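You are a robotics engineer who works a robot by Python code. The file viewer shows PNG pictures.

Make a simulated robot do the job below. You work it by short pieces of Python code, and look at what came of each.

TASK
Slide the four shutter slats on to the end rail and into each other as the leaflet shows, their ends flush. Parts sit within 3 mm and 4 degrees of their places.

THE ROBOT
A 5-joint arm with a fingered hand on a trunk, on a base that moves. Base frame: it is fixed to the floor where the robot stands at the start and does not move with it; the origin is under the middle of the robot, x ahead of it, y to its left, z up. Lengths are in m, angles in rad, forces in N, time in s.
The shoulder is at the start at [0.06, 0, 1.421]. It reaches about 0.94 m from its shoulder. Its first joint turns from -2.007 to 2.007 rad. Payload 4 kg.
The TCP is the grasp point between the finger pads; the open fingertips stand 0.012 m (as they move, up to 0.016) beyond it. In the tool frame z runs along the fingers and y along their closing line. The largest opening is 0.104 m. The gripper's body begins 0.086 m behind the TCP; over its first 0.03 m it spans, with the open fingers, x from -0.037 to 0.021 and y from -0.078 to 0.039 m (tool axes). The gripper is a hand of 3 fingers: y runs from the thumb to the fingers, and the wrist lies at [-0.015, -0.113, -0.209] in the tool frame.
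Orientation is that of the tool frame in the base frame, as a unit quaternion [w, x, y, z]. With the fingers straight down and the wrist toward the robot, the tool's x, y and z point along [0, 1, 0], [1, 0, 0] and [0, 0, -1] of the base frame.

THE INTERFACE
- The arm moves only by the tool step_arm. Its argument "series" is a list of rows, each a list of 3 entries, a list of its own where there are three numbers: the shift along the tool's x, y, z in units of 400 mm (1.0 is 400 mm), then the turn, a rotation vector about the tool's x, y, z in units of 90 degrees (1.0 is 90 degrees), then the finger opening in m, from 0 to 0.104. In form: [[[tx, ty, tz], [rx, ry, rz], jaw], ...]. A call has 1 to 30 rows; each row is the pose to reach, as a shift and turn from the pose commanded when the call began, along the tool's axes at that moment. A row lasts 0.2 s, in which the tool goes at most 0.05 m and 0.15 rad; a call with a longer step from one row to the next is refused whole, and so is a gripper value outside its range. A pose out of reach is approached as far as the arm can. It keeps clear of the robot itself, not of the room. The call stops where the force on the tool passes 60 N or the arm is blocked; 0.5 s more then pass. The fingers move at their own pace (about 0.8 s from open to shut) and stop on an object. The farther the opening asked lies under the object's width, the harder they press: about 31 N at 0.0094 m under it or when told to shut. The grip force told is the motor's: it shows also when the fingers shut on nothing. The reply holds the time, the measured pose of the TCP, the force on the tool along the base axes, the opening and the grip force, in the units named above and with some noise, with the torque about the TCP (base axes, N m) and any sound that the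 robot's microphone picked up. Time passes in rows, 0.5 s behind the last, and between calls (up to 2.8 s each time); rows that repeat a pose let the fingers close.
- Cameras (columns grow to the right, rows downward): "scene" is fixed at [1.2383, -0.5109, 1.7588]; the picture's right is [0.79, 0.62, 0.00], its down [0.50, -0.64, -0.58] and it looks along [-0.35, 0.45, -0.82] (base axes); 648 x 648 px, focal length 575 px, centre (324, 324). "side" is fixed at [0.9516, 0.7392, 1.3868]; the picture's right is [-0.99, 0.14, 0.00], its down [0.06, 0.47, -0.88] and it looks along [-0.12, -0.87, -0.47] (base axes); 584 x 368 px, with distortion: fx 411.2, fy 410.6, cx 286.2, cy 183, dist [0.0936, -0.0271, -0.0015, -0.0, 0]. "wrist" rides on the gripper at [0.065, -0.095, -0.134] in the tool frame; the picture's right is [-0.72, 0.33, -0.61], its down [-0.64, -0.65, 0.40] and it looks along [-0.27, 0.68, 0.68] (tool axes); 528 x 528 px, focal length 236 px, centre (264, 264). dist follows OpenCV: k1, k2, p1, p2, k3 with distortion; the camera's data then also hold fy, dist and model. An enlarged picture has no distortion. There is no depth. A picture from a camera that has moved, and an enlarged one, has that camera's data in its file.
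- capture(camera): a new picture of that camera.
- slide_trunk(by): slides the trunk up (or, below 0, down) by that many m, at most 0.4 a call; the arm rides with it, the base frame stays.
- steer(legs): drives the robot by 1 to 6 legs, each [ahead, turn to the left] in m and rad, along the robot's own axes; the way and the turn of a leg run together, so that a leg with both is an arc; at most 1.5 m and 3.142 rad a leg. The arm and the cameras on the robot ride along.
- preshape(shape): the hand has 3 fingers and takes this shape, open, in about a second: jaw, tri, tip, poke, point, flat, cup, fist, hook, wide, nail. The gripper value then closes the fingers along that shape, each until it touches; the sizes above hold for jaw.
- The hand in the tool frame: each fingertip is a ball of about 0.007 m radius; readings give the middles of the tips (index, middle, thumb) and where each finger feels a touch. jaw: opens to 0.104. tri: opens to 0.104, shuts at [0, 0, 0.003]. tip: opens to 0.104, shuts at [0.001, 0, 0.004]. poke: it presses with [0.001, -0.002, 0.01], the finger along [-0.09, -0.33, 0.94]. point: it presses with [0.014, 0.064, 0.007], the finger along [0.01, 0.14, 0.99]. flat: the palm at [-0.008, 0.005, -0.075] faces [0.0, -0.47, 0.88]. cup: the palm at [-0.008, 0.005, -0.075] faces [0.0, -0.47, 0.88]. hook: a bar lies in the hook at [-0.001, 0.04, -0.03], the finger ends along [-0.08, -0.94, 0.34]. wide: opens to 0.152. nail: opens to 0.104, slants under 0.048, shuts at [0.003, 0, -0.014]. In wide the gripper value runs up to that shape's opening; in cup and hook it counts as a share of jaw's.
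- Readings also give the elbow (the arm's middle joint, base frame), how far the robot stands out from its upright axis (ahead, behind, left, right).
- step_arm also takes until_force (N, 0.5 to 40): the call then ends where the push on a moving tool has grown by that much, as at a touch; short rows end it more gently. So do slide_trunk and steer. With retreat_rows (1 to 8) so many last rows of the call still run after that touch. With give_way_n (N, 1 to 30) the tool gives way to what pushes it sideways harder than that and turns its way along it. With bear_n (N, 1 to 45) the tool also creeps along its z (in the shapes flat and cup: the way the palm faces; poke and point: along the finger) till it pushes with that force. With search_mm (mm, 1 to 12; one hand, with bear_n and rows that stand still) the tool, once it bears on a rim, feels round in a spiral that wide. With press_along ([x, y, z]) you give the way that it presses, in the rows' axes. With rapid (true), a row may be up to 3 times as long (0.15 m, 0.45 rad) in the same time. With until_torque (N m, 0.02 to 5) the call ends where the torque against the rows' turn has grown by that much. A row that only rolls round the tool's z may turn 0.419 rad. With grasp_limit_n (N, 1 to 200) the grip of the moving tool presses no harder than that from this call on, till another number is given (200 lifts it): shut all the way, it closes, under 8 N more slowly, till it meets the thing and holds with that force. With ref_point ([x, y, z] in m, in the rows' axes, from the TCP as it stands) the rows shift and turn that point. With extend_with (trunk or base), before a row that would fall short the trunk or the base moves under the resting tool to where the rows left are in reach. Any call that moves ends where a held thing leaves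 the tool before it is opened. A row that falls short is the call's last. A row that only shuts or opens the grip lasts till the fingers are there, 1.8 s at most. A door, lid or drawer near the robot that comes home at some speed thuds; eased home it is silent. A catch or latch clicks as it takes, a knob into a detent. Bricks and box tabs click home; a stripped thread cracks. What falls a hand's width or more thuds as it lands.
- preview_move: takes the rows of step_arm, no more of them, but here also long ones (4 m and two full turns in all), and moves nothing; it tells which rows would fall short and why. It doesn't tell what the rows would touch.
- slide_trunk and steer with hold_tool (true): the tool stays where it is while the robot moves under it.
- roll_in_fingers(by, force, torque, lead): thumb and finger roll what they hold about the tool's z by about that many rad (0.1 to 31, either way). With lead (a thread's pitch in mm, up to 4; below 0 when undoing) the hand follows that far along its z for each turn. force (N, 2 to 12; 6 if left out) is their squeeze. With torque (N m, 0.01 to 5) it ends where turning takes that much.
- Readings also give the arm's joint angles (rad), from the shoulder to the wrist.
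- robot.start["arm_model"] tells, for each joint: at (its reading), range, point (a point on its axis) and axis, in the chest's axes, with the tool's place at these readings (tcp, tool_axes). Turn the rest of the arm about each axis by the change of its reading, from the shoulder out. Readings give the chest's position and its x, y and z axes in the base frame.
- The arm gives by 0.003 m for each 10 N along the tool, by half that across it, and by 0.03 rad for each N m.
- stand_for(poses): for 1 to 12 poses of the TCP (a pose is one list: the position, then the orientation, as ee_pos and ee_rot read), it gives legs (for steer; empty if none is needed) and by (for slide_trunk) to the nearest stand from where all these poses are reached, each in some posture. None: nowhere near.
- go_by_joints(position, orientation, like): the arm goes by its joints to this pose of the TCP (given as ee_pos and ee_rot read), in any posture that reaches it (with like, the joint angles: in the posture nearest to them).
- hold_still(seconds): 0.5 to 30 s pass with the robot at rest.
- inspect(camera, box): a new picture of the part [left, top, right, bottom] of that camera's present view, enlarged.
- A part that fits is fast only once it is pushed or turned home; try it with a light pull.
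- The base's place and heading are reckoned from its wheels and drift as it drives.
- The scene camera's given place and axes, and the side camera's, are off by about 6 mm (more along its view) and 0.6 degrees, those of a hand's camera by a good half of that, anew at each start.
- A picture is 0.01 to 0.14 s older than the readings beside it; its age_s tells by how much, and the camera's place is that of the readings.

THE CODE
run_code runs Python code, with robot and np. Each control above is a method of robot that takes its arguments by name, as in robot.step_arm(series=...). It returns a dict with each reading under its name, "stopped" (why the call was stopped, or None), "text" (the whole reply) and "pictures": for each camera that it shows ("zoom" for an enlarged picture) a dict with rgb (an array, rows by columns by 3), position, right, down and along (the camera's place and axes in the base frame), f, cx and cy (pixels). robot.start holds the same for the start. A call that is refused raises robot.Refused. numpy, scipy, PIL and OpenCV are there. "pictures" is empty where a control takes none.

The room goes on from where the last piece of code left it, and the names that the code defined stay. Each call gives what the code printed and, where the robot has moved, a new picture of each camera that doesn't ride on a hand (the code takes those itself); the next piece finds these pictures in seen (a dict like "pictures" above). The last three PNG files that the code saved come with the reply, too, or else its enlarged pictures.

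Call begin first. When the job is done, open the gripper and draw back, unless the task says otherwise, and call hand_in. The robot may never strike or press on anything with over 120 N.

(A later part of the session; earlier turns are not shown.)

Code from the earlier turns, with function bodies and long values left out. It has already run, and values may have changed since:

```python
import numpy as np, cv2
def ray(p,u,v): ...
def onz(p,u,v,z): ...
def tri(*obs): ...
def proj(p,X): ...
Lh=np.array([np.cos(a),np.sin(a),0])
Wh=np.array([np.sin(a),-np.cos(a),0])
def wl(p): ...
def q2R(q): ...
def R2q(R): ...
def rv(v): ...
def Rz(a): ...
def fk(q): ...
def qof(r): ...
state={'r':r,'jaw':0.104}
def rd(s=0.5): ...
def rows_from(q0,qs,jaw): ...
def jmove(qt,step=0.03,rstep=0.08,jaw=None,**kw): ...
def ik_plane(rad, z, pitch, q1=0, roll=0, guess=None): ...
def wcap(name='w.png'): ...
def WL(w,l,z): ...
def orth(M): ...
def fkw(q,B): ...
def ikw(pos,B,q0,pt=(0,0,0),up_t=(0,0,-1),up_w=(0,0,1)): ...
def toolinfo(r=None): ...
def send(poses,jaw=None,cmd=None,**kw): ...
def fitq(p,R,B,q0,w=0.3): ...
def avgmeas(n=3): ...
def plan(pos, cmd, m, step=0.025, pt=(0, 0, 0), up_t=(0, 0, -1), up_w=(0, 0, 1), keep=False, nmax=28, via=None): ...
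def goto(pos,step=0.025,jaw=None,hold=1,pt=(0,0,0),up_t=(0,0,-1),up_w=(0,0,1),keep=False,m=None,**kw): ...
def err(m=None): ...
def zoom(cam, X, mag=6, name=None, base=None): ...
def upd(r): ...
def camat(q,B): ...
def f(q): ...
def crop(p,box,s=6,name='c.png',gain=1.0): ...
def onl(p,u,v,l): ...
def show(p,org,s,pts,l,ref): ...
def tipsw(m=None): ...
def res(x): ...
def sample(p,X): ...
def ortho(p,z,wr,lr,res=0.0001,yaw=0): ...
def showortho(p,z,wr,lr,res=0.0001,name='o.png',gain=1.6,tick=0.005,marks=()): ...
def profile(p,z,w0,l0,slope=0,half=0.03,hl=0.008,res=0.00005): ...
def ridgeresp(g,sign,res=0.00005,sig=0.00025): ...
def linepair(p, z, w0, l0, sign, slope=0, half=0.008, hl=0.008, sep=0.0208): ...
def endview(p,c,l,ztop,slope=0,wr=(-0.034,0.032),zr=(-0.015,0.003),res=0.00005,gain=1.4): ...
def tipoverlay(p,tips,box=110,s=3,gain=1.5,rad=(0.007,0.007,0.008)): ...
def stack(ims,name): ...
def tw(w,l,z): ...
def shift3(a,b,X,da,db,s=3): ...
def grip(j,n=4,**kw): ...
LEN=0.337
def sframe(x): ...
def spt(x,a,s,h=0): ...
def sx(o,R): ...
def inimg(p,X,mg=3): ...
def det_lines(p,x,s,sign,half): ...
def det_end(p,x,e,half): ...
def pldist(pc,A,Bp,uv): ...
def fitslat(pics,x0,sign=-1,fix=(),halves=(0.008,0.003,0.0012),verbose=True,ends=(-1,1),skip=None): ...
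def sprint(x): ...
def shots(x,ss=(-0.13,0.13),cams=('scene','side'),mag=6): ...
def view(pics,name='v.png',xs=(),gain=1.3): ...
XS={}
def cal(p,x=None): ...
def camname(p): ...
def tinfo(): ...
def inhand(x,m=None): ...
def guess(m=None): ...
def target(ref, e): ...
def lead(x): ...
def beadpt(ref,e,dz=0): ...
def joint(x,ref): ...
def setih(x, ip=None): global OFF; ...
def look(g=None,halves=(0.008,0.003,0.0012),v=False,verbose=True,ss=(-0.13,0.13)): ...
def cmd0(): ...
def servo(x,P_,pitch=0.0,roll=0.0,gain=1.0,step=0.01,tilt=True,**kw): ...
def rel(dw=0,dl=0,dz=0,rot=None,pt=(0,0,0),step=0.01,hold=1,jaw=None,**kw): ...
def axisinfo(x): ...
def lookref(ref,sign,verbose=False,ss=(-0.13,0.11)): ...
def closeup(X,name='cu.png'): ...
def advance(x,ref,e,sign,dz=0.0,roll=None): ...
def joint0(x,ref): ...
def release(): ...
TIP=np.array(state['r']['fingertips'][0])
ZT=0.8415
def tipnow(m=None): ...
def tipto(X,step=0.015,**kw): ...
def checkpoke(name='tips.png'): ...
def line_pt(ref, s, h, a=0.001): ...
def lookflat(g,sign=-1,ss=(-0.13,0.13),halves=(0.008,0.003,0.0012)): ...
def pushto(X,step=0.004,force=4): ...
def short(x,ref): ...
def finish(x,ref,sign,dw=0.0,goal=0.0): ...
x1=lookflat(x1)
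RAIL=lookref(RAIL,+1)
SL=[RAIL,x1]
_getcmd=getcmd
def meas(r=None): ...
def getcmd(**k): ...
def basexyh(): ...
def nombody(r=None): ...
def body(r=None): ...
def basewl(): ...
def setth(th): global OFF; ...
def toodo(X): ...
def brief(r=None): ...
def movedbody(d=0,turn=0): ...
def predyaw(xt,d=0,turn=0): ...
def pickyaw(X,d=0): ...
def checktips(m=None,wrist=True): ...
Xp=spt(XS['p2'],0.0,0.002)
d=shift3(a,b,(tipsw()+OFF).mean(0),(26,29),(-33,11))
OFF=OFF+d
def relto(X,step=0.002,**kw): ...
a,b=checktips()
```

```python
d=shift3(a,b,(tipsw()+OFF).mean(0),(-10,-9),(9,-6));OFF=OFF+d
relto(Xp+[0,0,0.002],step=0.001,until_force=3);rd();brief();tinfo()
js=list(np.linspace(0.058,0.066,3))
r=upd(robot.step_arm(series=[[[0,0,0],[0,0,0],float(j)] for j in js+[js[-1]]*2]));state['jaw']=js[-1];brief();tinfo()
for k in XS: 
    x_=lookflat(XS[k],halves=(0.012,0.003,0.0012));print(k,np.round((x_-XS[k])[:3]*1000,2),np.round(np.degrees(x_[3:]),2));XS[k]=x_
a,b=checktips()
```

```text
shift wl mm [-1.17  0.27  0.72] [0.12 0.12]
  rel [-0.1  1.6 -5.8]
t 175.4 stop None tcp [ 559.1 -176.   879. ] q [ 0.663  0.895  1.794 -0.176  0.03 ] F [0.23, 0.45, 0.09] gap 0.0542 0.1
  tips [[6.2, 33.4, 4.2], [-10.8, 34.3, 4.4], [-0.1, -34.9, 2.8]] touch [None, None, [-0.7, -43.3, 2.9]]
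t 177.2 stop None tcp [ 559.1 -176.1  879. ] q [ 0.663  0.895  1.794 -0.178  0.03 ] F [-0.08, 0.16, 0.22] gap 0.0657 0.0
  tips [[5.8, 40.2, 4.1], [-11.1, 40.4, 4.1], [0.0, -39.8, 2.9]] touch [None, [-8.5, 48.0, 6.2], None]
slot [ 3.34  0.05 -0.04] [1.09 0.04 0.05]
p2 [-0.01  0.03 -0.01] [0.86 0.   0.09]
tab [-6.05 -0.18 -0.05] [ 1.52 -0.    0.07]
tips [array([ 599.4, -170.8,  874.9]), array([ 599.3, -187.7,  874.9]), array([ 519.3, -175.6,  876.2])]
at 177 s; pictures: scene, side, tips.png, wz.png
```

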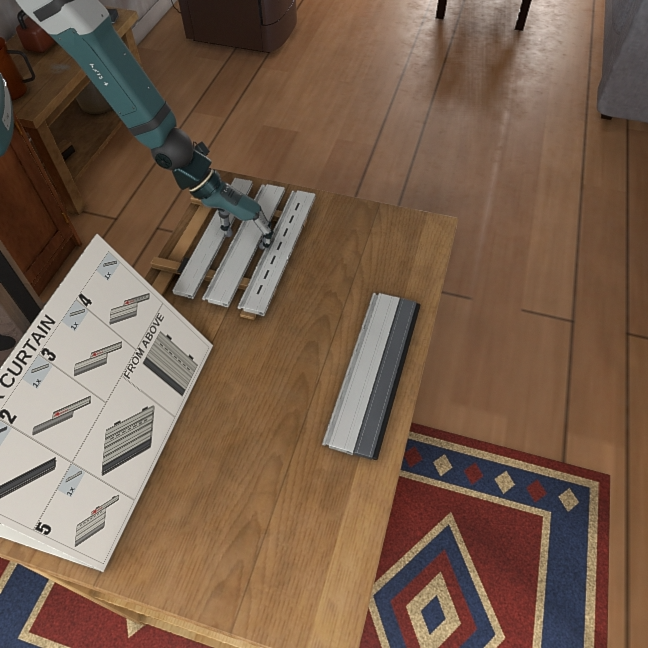

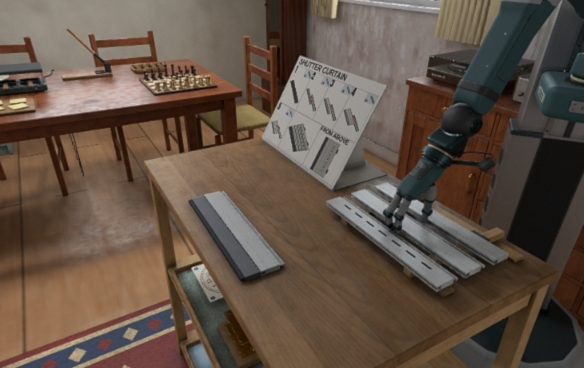

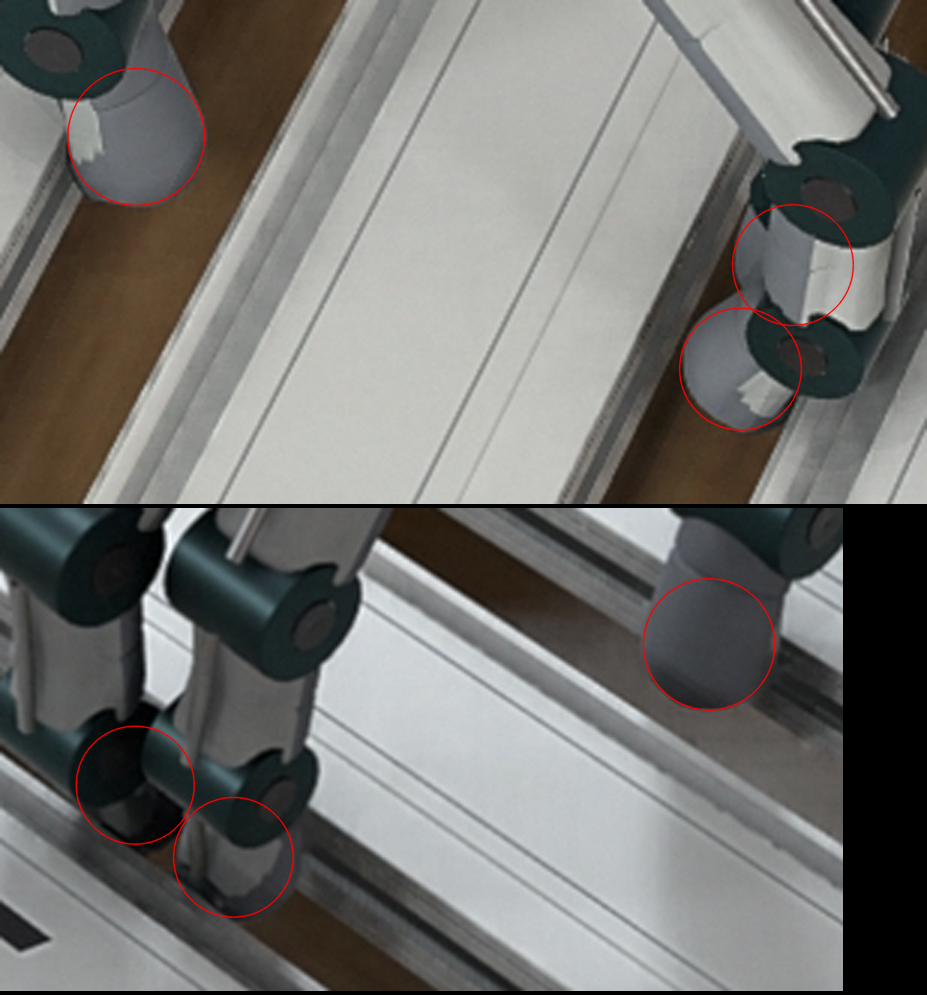

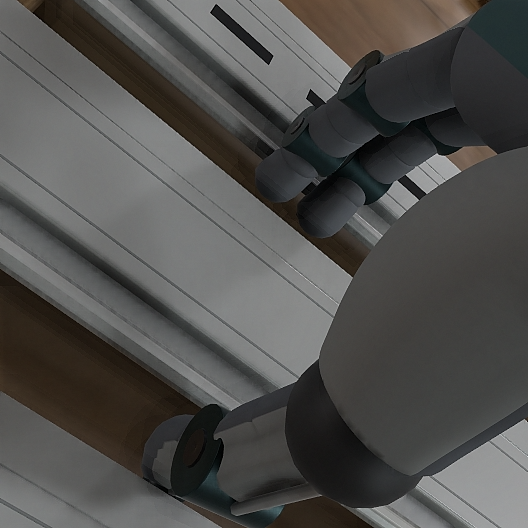

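```python
grip(0.058,n=3);rel(0.5,-1,-4.2,step=0.001,until_force=3);rd();brief();tinfo()
print([np.round(wl(k+OFF)*1000,1) for k in tipsw()])
grip(0.040,n=8,grasp_limit_n=8);rd();brief();tinfo()
x2=lookflat(XS['p2']);sprint(x2);inhand(x2);state['ip']=state['ih'][0].copy()
```

```text
t 180.6 stop None tcp [ 559.9 -175.9  874.8] q [ 0.665  0.906  1.789 -0.183  0.028] F [-0.4, 0.17, 0.91] gap 0.058 0.1
  tips [[6.3, 36.2, 3.8], [-11.6, 36.4, 3.1], [0.2, -37.9, 2.3]] touch [None, [-10.8, 47.3, 2.2], None]
[array([ 596.2, -170. ,  871. ]), array([ 596.2, -187.9,  871.7]), array([ 522. , -175.2,  872.6])]
t 183.2 stop None tcp [ 560.  -175.6  874.6] q [ 0.663  0.906  1.787 -0.183  0.03 ] F [0.13, -0.22, -0.17] gap 0.0487 8.9
  tips [[6.2, 31.1, 3.4], [-10.5, 32.6, 3.8], [-0.1, -33.2, 2.9]] touch [[5.2, 25.9, 4.5], [-10.4, 27.1, 3.9], [0.2, -27.0, 3.1]]
  centre [ 560.88 -178.79  877.09] yaw/pitch/roll deg [0.35 0.   0.07] | -L end [ 561.91 -347.29  877.07] +L end [559.84 -10.29 877.1 ]
  in hand [-3.2  0.9 -2.5] [-0.09 -0.13  1.05]
at 183 s; pictures: scene, side, 656_zoom.png, 657_zoom.png, 658_zoom.png
```

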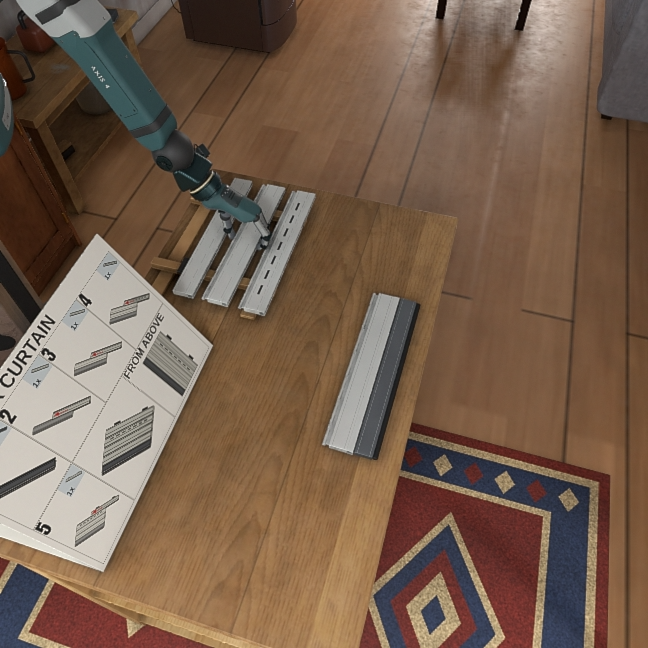

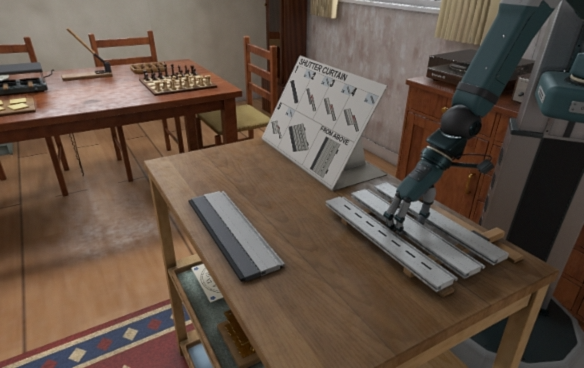

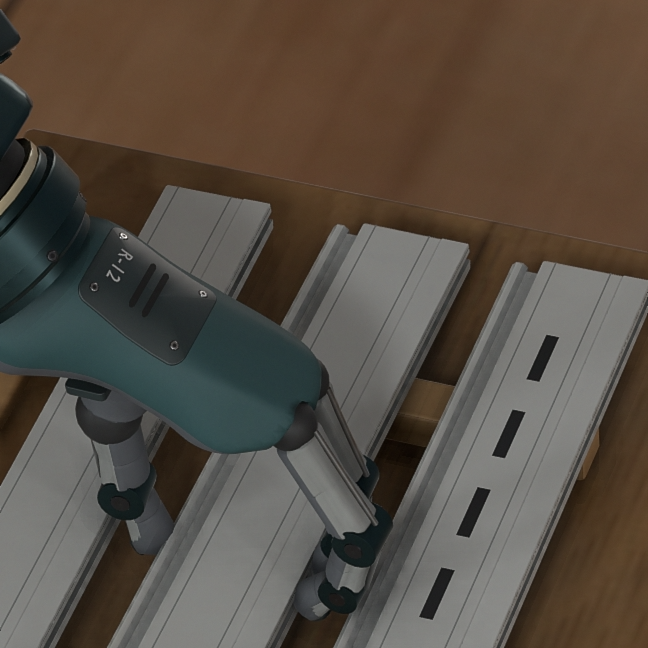

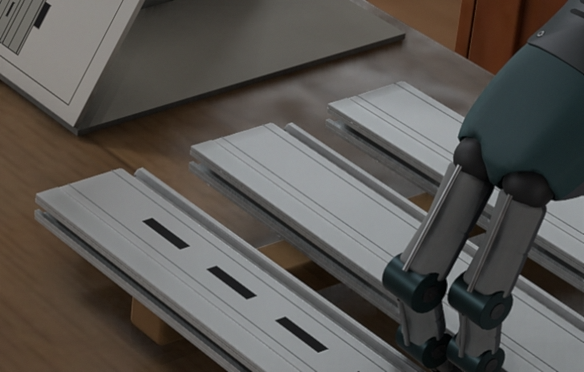

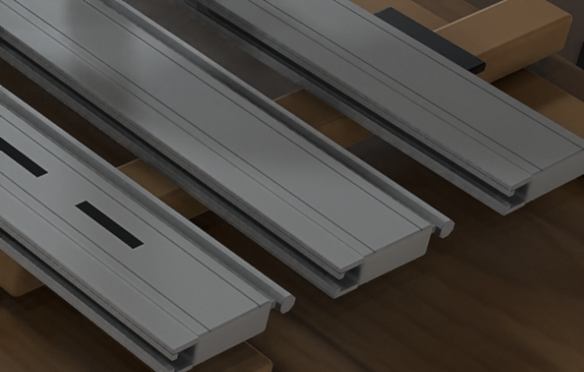

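```python
PITCH=0.04492;BEAD=-0.02507
def beadpt(ref,e,dz=0): return spt(ref,BEAD,LEN/2-e,-0.006+dz)
from scipy.optimize import brentq
def finddrive(ref,e=0.038):
    ds=[];ys=[]
    for d in np.arange(-0.05,0.26,0.01):
        try: ys.append(predyaw(target(ref,e),d)[0]);ds.append(d)
        except AssertionError: pass
    return float(np.interp(0,-np.array(ys),ds))
rel(0,0,50,step=0.006);rd();brief();tinfo()
x2=look();d=finddrive(SL[-1]);print('drive',d,basewl()[0]+d*np.cos(basewl()[2]))
assert basewl()[0]+d*np.cos(basewl()[2])<0.088
upd(robot.steer(legs=[[d,0]]));rd(1);brief();print(basewl());tinfo()
x2=look(halves=(0.014,0.004,0.0012),v=True);print('left',finddrive(SL[-1]))
```

```text
t 185.9 stop None tcp [ 561.9 -177.3  923.9] q [ 0.668  0.787  1.822 -0.099  0.026] F [0.1, -0.2, -0.58] gap 0.0478 8.1
  tips [[6.2, 31.1, 3.4], [-10.5, 32.6, 3.8], [-0.1, -33.2, 2.9]] touch [[5.7, 26.2, 4.3], [-10.6, 26.0, 3.7], [-0.2, -28.7, 4.1]]
  fit {'scene lines': (44, 0.02), 'scene end-1': (1, 0.07), 'scene end+1': (1, 0.65), 'side lines': (32, 0.05), 'side end-1': (1, 0.52)}
  centre [ 561.3  -180.66  926.03] yaw/pitch/roll deg [-0.1   1.03 -0.24] | -L end [ 561.   -349.13  922.99] +L end [561.61 -12.18 929.07]
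drive 0.17849806727212586 0.07443019304210144
t 189.1 stop None tcp [703.7 -61.8 925.5] q [ 0.668  0.787  1.82  -0.098  0.026] F [-0.03, 0.17, -0.29] gap 0.0482 7.7
[ 0.0822 -0.1324  0.6718]
  tips [[6.2, 31.1, 3.4], [-10.5, 32.6, 3.8], [-0.1, -33.2, 2.9]] touch [[6.4, 26.8, 5.1], [-11.0, 26.4, 4.3], [0.0, -28.3, 3.2]]
  fit {'scene lines': (46, 0.02), 'scene end-1': (1, 1.32), 'scene end+1': (1, 1.03), 'side lines': (28, 0.05), 'side end-1': (1, 0.13), 'side end+1': (1, 0.24)}
  centre [703.92 -65.38 926.77] yaw/pitch/roll deg [0.1  2.09 0.03] | -L end [ 704.2  -233.76  920.62] +L end [703.63 103.01 932.91]
left 0.02576841592039654
at 189 s; pictures: scene, side, v.png
```

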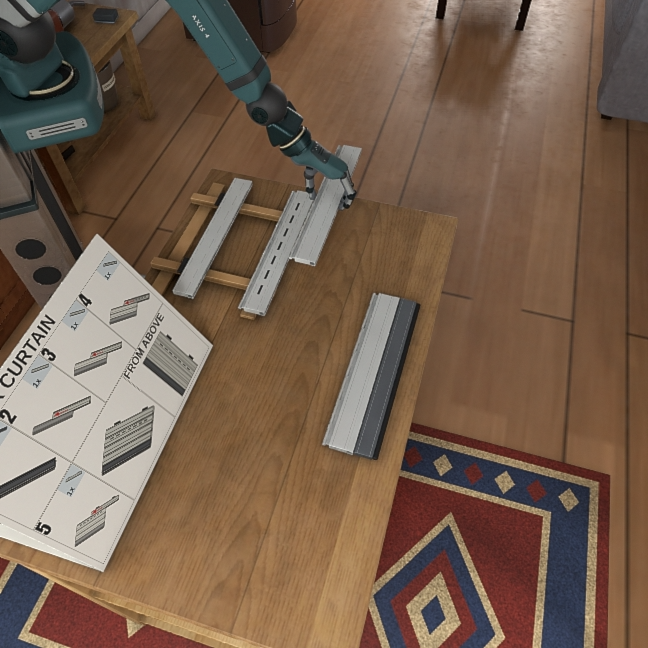

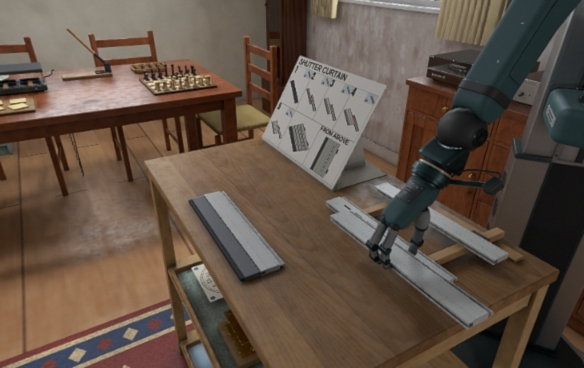

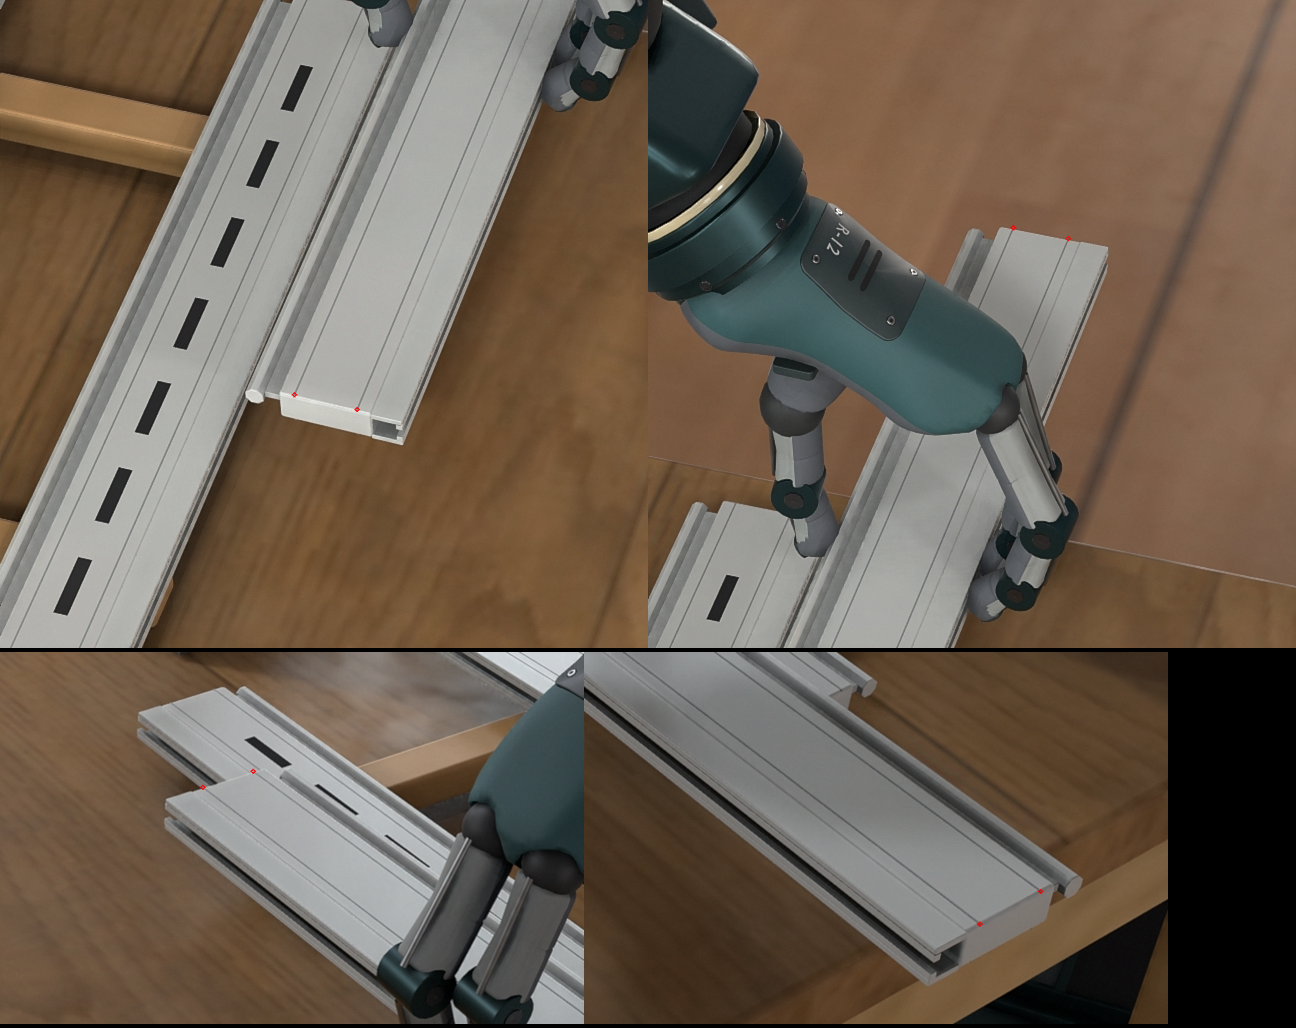

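```python
def levelyaw(ref,e,d=0):
    xt=target(ref,e);B=movedbody(d);ip,iR=state['ih'];q=ikw(sframe(xt)[0]-OFF,B,np.array([0.7,1.3,0.8,0.4,0]),ip)
    p,R=fkw(q,B);return sx(p,R@iR)[3]-xt[3]
def finddrive(ref,e=0.038):
    ds=[];ys=[]
    for d in np.arange(-0.05,0.26,0.01):
        try: ys.append(levelyaw(ref,e,d));ds.append(d)
        except AssertionError: pass
    return float(np.interp(0,-np.array(ys),ds))
print([round(np.degrees(levelyaw(SL[-1],e)),2) for e in (0,0.02,0.04,0.05)],finddrive(SL[-1]));toolinfo()
def hover(x,ref,e=-0.015,up=0.014):
    servo(x,beadpt(ref,e,0.07),tilt=False,step=0.015);rd()
    servo(guess(),beadpt(ref,e,up),tilt=False,step=0.008);rd(1);brief();tinfo()
    x=look(halves=(0.012,0.003,0.0012));joint(x,ref);return x
x2=hover(x2,SL[-1])
```

```text
[np.float64(1.34), np.float64(-0.24), np.float64(-1.81), np.float64(-2.6)] -0.0339950170692553
   yaw(deg) 0.51 x.z -0.0006 y.z -0.0044
t 194.8 stop None tcp [821.4 -35.2 870.7] q [0.628 1.155 1.22  0.131 0.024] F [0.15, 0.03, -0.65] gap 0.0481 7.9
  tips [[6.2, 31.1, 3.4], [-10.5, 32.6, 3.8], [-0.1, -33.2, 2.9]] touch [[6.3, 26.1, 4.1], [-10.7, 26.9, 3.8], [0.3, -28.1, 3.6]]
  fit {'scene lines': (44, 0.02), 'scene end-1': (1, 0.01), 'scene end+1': (1, 0.59), 'side lines': (24, 0.04), 'side end-1': (1, 1.07)}
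  centre [822.73 -37.1  875.2 ] yaw/pitch/roll deg [2.51 2.   0.39] | -L end [ 830.1  -205.34  869.31] +L end [815.35 131.13 881.08]
  mouth: side +1.35  up +15.93  in -13.85 mm; yaw +2.55 pitch +2.00 roll +0.35 deg
at 195 s; pictures: scene, side, 690_zoom.png, 691_zoom.png, 692_zoom.png
```

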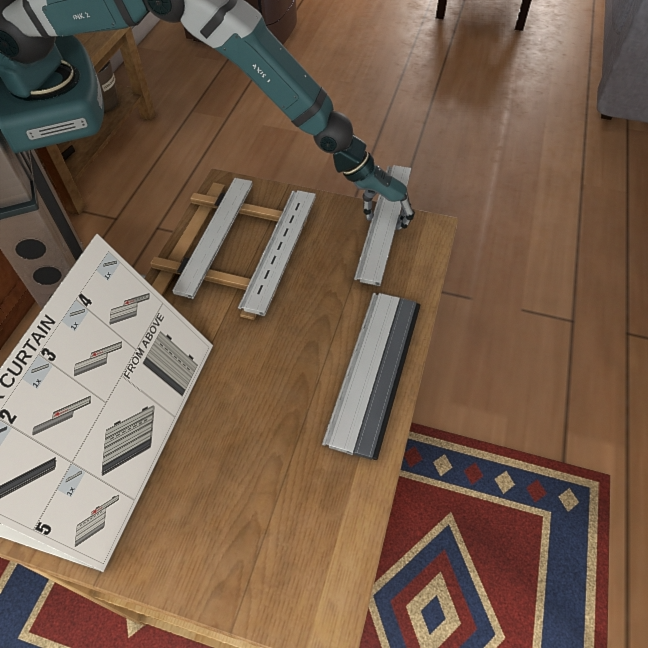

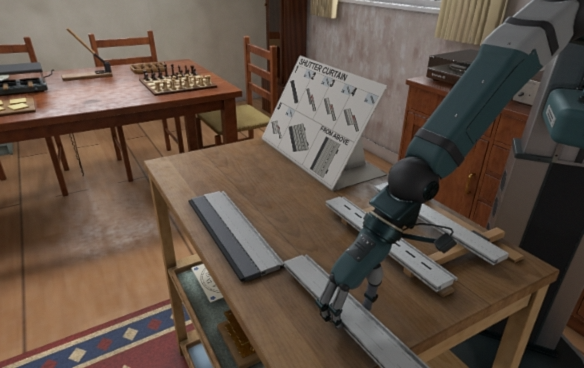

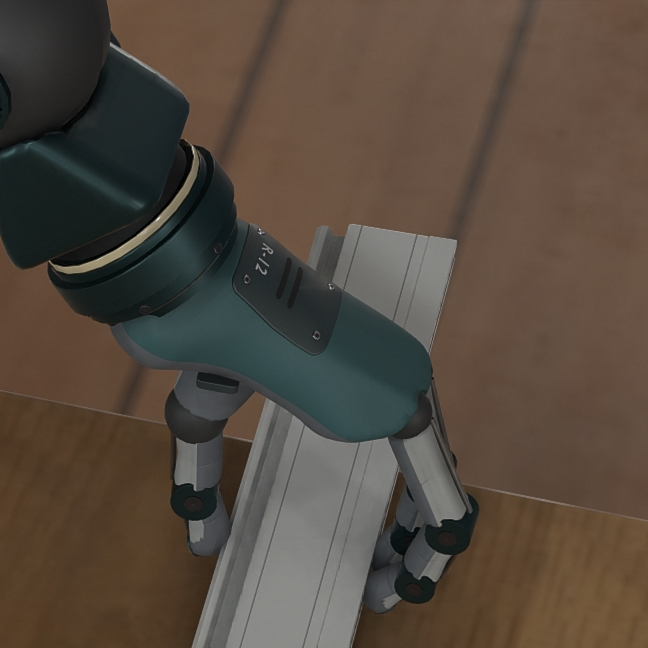

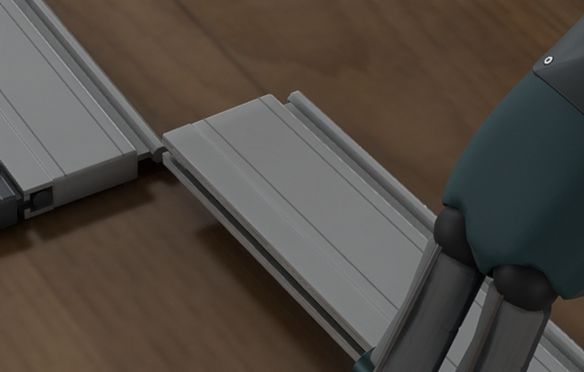

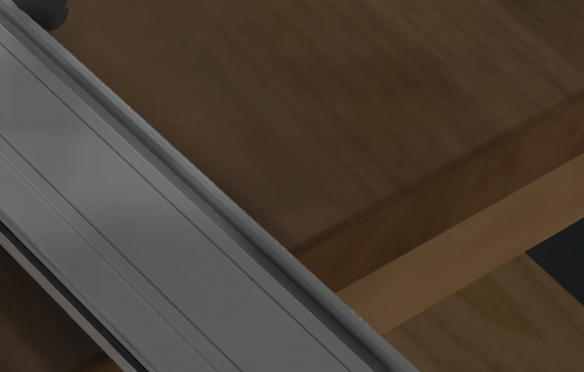

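```python
rel(0,0,25,step=0.008);upd(robot.steer(legs=[[-0.025,0]]));rd(1);print(basewl())
servo(guess(),beadpt(SL[-1],-0.015,0.012),tilt=False,step=0.006);rd(1)
x2=look(verbose=False);joint(x2,SL[-1])
def setdown(x,ref,e=-0.007,hc=0.0036):
    # lower till the slat's middle is hc above the table and the leading end rests on it
    P_=beadpt(ref,e);P_[2]=lead(x)[2]+(ref[2]+hc-x[2])
    servo(x,P_,pitch=x[4],roll=0,step=0.002,until_force=4);rd();brief()
    g=guess();
    if lead(g)[2]<beadpt(ref,0)[2]: g[4]=(g[2]-ref[2])/(LEN/2)
    x=look(g,verbose=False);joint(x,ref);print('  middle above table %.2f'%((x[2]-ref[2])*1000));tinfo();return x
x2=setdown(x2,SL[-1],hc=0.005)
x2=setdown(x2,SL[-1],e=-0.005,hc=0.0036)
```

```text
[ 0.061  -0.1527  0.6738]
  mouth: side -1.13  up +12.47  in -15.31 mm; yaw +3.91 pitch +1.92 roll +0.35 deg
t 203.5 stop None tcp [817.5 -40.6 856.4] q [0.618 1.239 1.096 0.175 0.023] F [0.28, -0.05, -0.93] gap 0.0481 8.6
  mouth: side -0.14  up +0.06  in -6.75 mm; yaw +3.24 pitch +1.79 roll +0.15 deg
  middle above table 5.25
  tips [[6.2, 31.1, 3.4], [-10.5, 32.6, 3.8], [-0.1, -33.2, 2.9]] touch [[5.7, 26.9, 4.2], [-11.5, 27.5, 4.1], [0.7, -28.6, 3.0]]
t 204.8 stop None tcp [819.  -43.  854.3] q [0.621 1.246 1.084 0.187 0.024] F [-0.11, -0.03, -0.73] gap 0.0481 8.0
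  mouth: side -0.69  up +0.07  in -4.95 mm; yaw +2.95 pitch +1.16 roll -0.24 deg
  middle above table 3.56
  tips [[6.2, 31.1, 3.4], [-10.5, 32.6, 3.8], [-0.1, -33.2, 2.9]] touch [[6.6, 26.7, 3.7], [-11.3, 27.3, 4.2], [0.2, -27.3, 3.3]]
at 205 s; pictures: scene, side, 728_zoom.png, 729_zoom.png, 730_zoom.png
```

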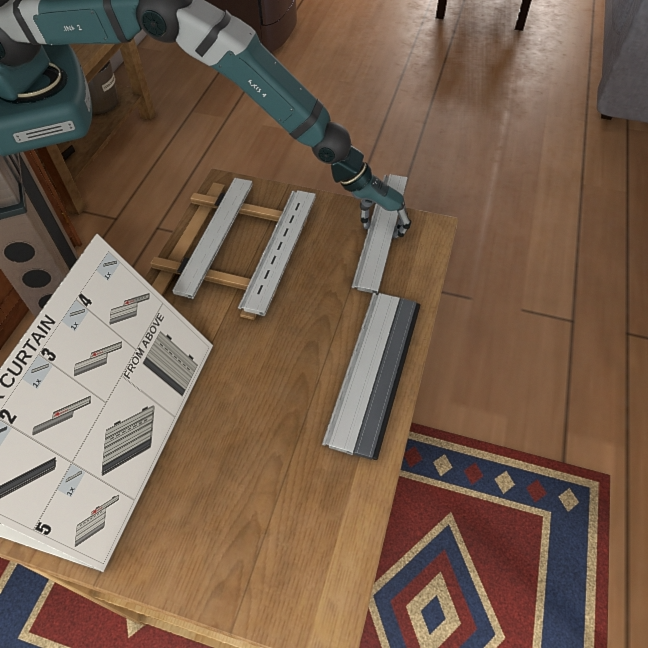

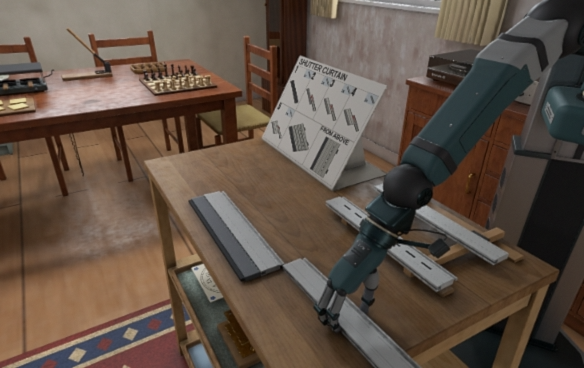

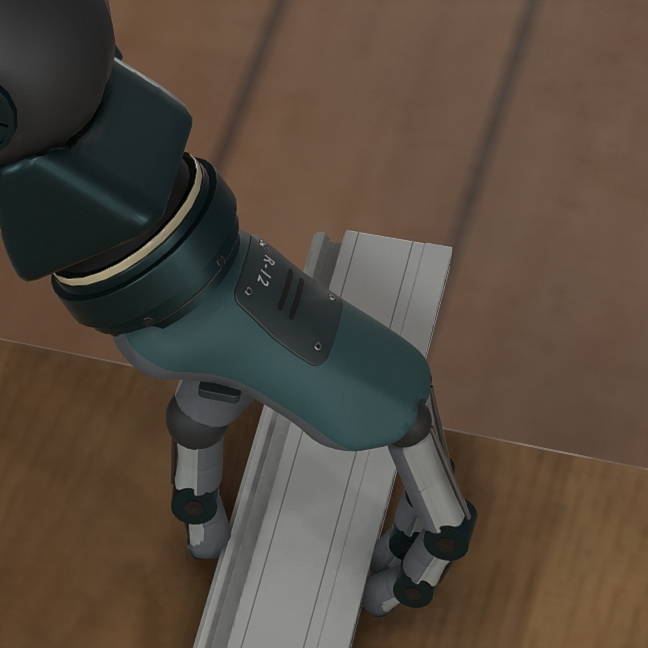

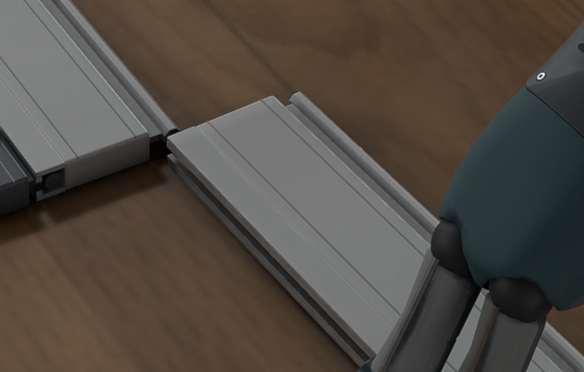

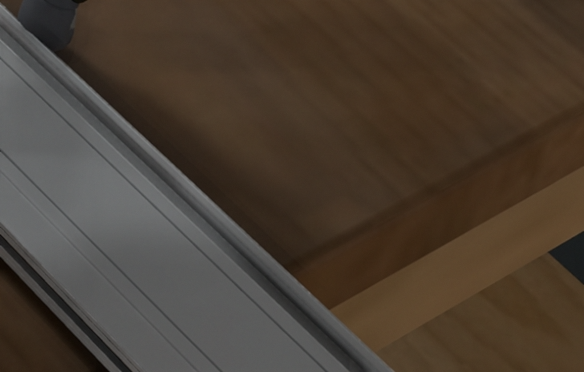

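```python
def creep(x,ref,e,sign=-1,hc=0.003,gain=0.8,checkref=True):
    e0=-joint0(x,ref);yaw_next=(x[3]-ref[3])-(e-e0)/0.75
    o,R=sframe(ref);side=(R.T@(lead(x)-beadpt(ref,0)))[0]
    want=max(e,0)*yaw_next/2
    P_=spt(ref,BEAD+side+gain*(want-side),LEN/2-e,0);P_[2]=lead(x)[2]+0.6*(ref[2]+hc-x[2])
    r=servo(x,P_,tilt=False,step=0.001 if e<0.008 else 0.0015,until_force=5);rd(0.5)
    g=guess();x=look(g,verbose=False)
    if checkref: ref=lookref(ref,sign)
    d=joint(x,ref);print('     middle up %.2f'%((x[2]-ref[2])*1000),'F',state['r']['mean force'],r['stopped']);return x,ref,d
def lineup(x,ref):
    for i in range(6):
        x,ref,d=creep(x,ref,-0.0022 if i==0 else -0.0015,checkref=False)
        if abs(d[0])<0.4 and d[2]<0.45 and d[1]<3: return x,True
    return x,False
x2,ok=lineup(x2,SL[-1])
if ok:
    x2,ref,d=creep(x2,SL[-1],0.004);closeup(beadpt(ref,0))
```

```text
mouth: side +1.06  up +0.06  in -1.97 mm; yaw +2.87 pitch +1.06 roll -0.24 deg
     middle up 3.25 F [-0.04, -0.31, -0.68] None
  mouth: side +0.31  up +0.05  in -1.08 mm; yaw +2.78 pitch +0.86 roll -0.30 deg
     middle up 2.67 F [-0.04, 0.34, -0.02] None
  ref moved mm [ 0.   -0.01  0.01] deg [-0.    0.01 -0.  ]
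  mouth: side +1.28  up +0.83  in 3.03 mm; yaw +2.43 pitch +0.70 roll -0.36 deg | at ref end: side +1.15 up +0.87
     middle up 3.04 F [-0.22, -0.11, -0.96] None
at 210 s; pictures: scene, side, cu.png
```

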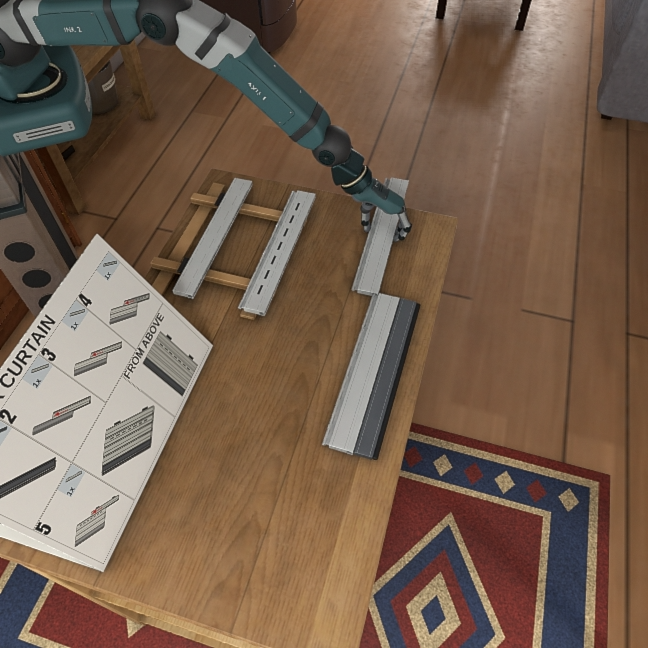

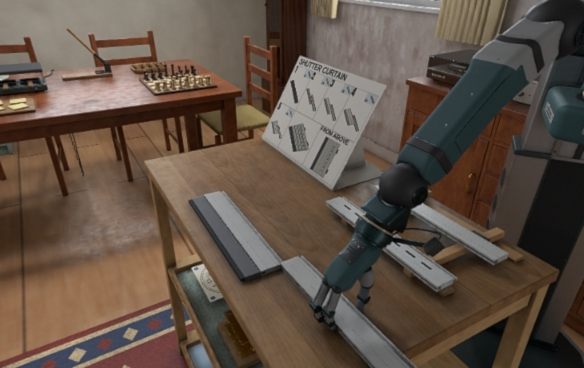

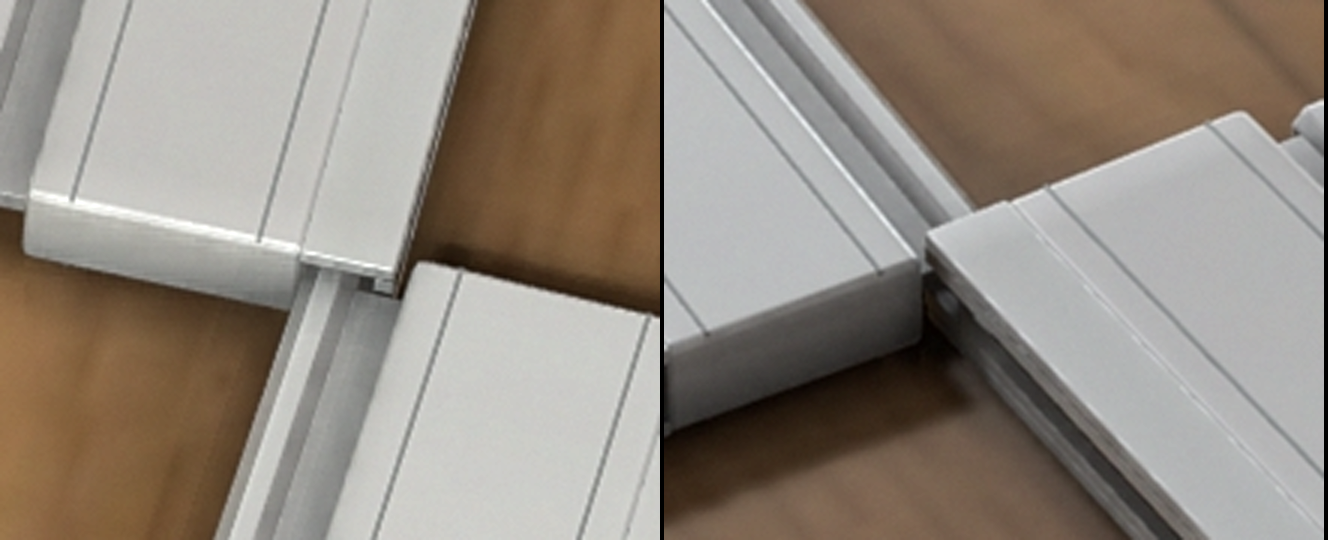

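```python
x2,ref,d=creep(x2,ref,0.0035,hc=0.0018)
for e in (0.010,0.022,0.036):
    x2,ref2,d=creep(x2,ref,e,hc=0.0024)
    mv=np.linalg.norm((ref2-ref)[:2]);ref=ref2
    if mv>0.0012: print('ref moved');break
closeup(beadpt(ref,0.015))
```

```text
ref moved mm [-0. -0.  0.] deg [-0.  0. -0.]
  mouth: side +0.41  up +0.70  in 3.26 mm; yaw +2.63 pitch +0.52 roll -0.32 deg | at ref end: side +0.26 up +0.74
     middle up 2.40 F [-0.06, 0.13, 0.19] None
  ref moved mm [ 0.   -0.01  0.  ] deg [ 0. -0. -0.]
  mouth: side -0.52  up +0.64  in 9.72 mm; yaw +2.13 pitch +0.53 roll -0.53 deg | at ref end: side -0.89 up +0.72
     middle up 2.41 F [0.09, 0.3, 0.98] None
  ref moved mm [-0.99 -0.01 -0.  ] deg [ 0.32 -0.    0.  ]
  mouth: side -0.73  up +0.65  in 22.11 mm; yaw -0.42 pitch +0.57 roll -0.65 deg | at ref end: side -0.58 up +0.86
     middle up 2.56 F [0.21, 0.24, 0.06] None
  ref moved mm [ 0.47 -0.05 -0.01] deg [-0.14 -0.   -0.  ]
  mouth: side +1.24  up +0.41  in 36.38 mm; yaw -0.06 pitch +0.68 roll -0.77 deg | at ref end: side +1.27 up +0.86
     middle up 2.67 F [-0.23, 0.56, 0.57] None
at 219 s; pictures: scene, side, cu.png
```

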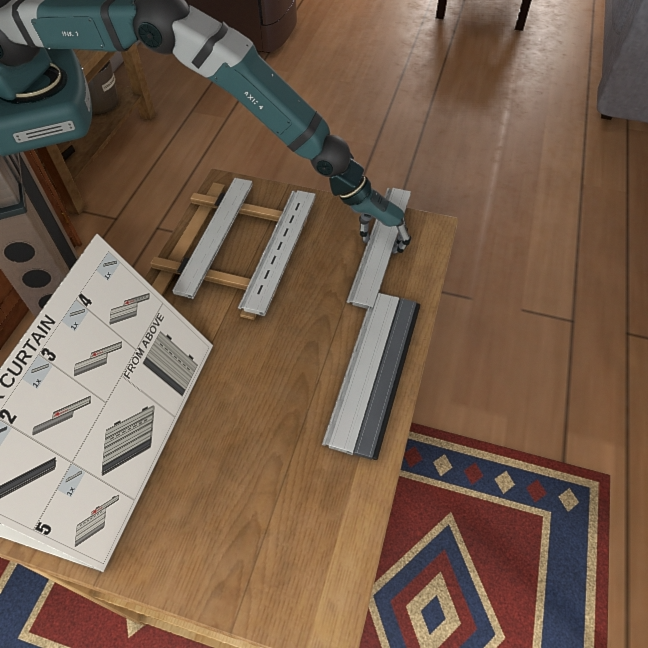

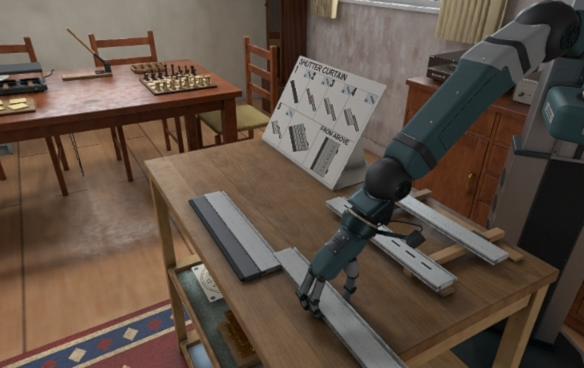

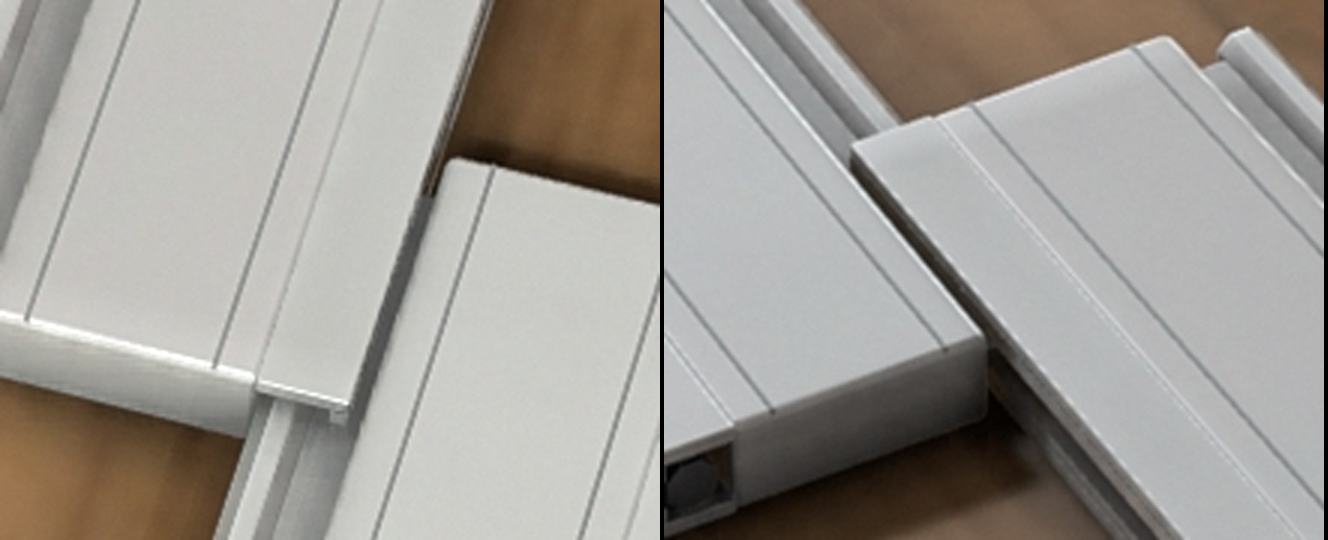

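```python
SL[-1]=ref
def letgo(x,ref):
    release();rel(0,0,25,step=0.005);rel(0,0,50,step=0.012)
    g=x.copy();g[2]=ref[2];g[4:]=0;x=lookflat(g);ref=lookref(ref,-1);joint(x,ref);return x,ref
def pokebehind(x,a=0.001):
    global TIP
    upd(robot.preshape(shape='poke'));grip(0.0,n=5);TIP=np.array(state['r']['fingertips'][0]);print(TIP)
    X=spt(x,a,LEN/2+0.019,0);X[2]=0.90;tipto(X);rd()
    X[2]=ZT+0.013;tipto(X,step=0.006,until_force=4);rd();X[2]=ZT+0.010;tipto(X,step=0.003);rd();brief();err()
    return checkpoke()
x2,SL[-1]=letgo(x2,SL[-1]);a,b=pokebehind(x2)
```

```text
t 220.7 stop None tcp [828.3 -83.2 853.7] q [0.677 1.278 1.023 0.22  0.021] F [-0.07, -0.03, 0.34] gap 0.0679 0.1
  tips [[6.2, 40.6, 3.9], [-11.3, 43.4, 3.4], [0.1, -40.9, 3.6]] touch [None, [-6.8, 42.4, 11.5], None]
  ref moved mm [-0.01  0.01 -0.  ] deg [ 0. -0.  0.]
  mouth: side +0.35  up -0.05  in 36.53 mm; yaw -0.25 pitch +0.10 roll +0.09 deg | at ref end: side +0.51 up +0.01
[0.0027 0.0004 0.0036]
t 233.8 stop None tcp [829.5  97.7 855.9] q [ 0.436  1.283  1.101 -0.091  0.024] F [0.1, 0.26, 0.49] gap 0.0 0.1
   err mm [ 0.3 -0.7  1. ] yaw 12.88 x.z -0.0013 y.z 0.209 meas-cmd [-4.2 13.2  1.4] [ -4.3 -17.    6.1]
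  tip [830.1 100.6 852.5]
at 234 s; pictures: scene, side, tips.png
```

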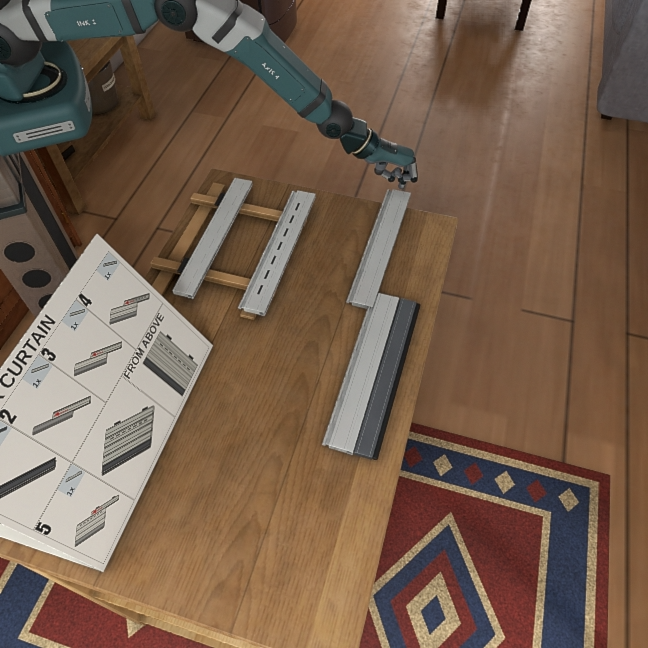

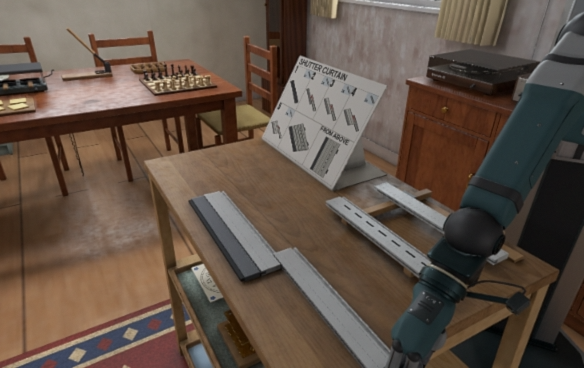

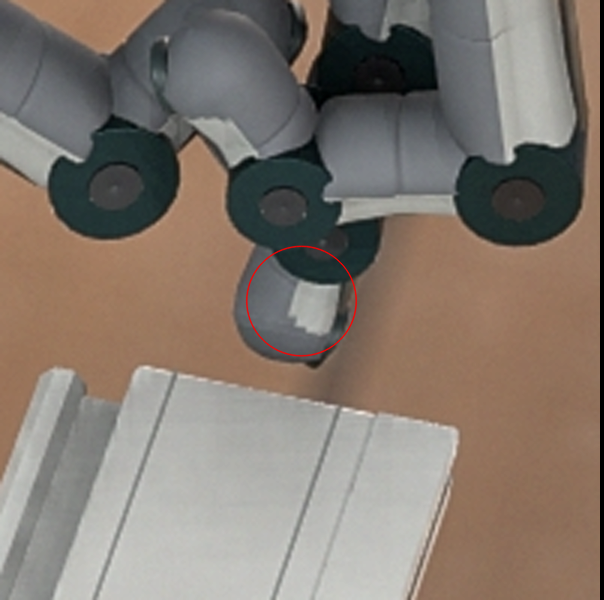

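```python
OFF=OFF+WL(-0.001,-0.001,-0.0003)
def pushall(x,ref,stages=(0.27,0.21,0.14,0.07,0.012),a=0.001):
    global OFF
    for s_ in stages:
        r=pushto(line_pt(ref,s_,0.0095 if s_>0.2 else 0.009,a=a));tinfo() if 'touch' in state['r'] else None
        x=lookflat(target(ref,LEN-s_),halves=(0.008,0.003,0.0012));ref2=lookref(ref,-1);mv=abs(ref2[1]-ref[1]);ref=ref2;joint(x,ref)
        dl=wl(spt(x,0,LEN/2+0.007))[1]-wl(tipnow())[1];print('     L drift %.1f'%(dl*1000),'F',state['r']['mean force'])
        if r['stopped'] or abs(dl)>0.005 or mv>0.001: print('BREAK');return x,ref,False
        OFF=OFF+0.5*dl*Lh
    return x,ref,True
x2,SL[-1],ok=pushall(x2,SL[-1]);a,b=checkpoke()
```

```text
err mm [ 0.7 -1.2  0.9] yaw 9.72 x.z 0.0005 y.z 0.2022 meas-cmd [-3.4 11.7  2.1] [  0.9 -16.9   6.7]
  ref moved mm [ 0.   -0.01  0.03] deg [-0.    0.    0.01]
  mouth: side +0.66  up +0.15  in 69.13 mm; yaw -0.46 pitch -0.00 roll +0.07 deg | at ref end: side +1.21 up +0.14
     L drift -0.8 F [0.39, 0.06, 0.01]
   err mm [0.8 1.8 1. ] yaw 5.34 x.z 0.0004 y.z 0.2044 meas-cmd [-2.7 14.   2.6] [  3.3 -15.8   5.7]
  ref moved mm [ 0.02  0.01 -0.04] deg [-0.01  0.   -0.03]
  mouth: side +0.53  up +0.13  in 125.38 mm; yaw -0.34 pitch -0.03 roll +0.07 deg | at ref end: side +1.26 up +0.08
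     L drift -0.1 F [-0.17, 0.38, 0.1]
   err mm [ 0.4 -0.  -0.5] yaw -0.18 x.z 0.0025 y.z 0.2069 meas-cmd [-2.2 13.9  1.3] [  2.6 -13.3   3.8]
  ref moved mm [0.06 0.   0.01] deg [-0.02  0.    0.01]
  mouth: side -0.54  up +0.11  in 196.87 mm; yaw -0.52 pitch +0.01 roll +0.04 deg | at ref end: side +1.24 up +0.13
     L drift 0.4 F [-0.08, 0.13, -0.12]
   err mm [ 0.1 -0.3  0.6] yaw -5.71 x.z 0.0033 y.z 0.2109 meas-cmd [-2.3 13.4  2.3] [ -1.1 -10.8   6.5]
  ref moved mm [ 0.08 -0.   -0.  ] deg [-0.03 -0.    0.  ]
  mouth: side -0.46  up +0.09  in 267.65 mm; yaw -0.26 pitch +0.00 roll +0.04 deg | at ref end: side +0.74 up +0.10
     L drift -0.2 F [0.08, 0.24, 0.14]
   err mm [ 0.4 -2.7  1.3] yaw -10.05 x.z 0.0005 y.z 0.2067 meas-cmd [-1.8 10.7  3.2] [ -0.5 -10.5   7.5]
  ref moved mm [0.1 0.  0. ] deg [-0.04  0.   -0.  ]
  mouth: side -0.79  up +0.08  in 326.77 mm; yaw -0.15 pitch -0.01 roll +0.04 deg | at ref end: side +0.06 up +0.02
     L drift 1.0 F [-0.15, -0.29, -0.26]
  tip [ 829.3 -201.5  851.8]
at 255 s; pictures: scene, side, tips.png
```

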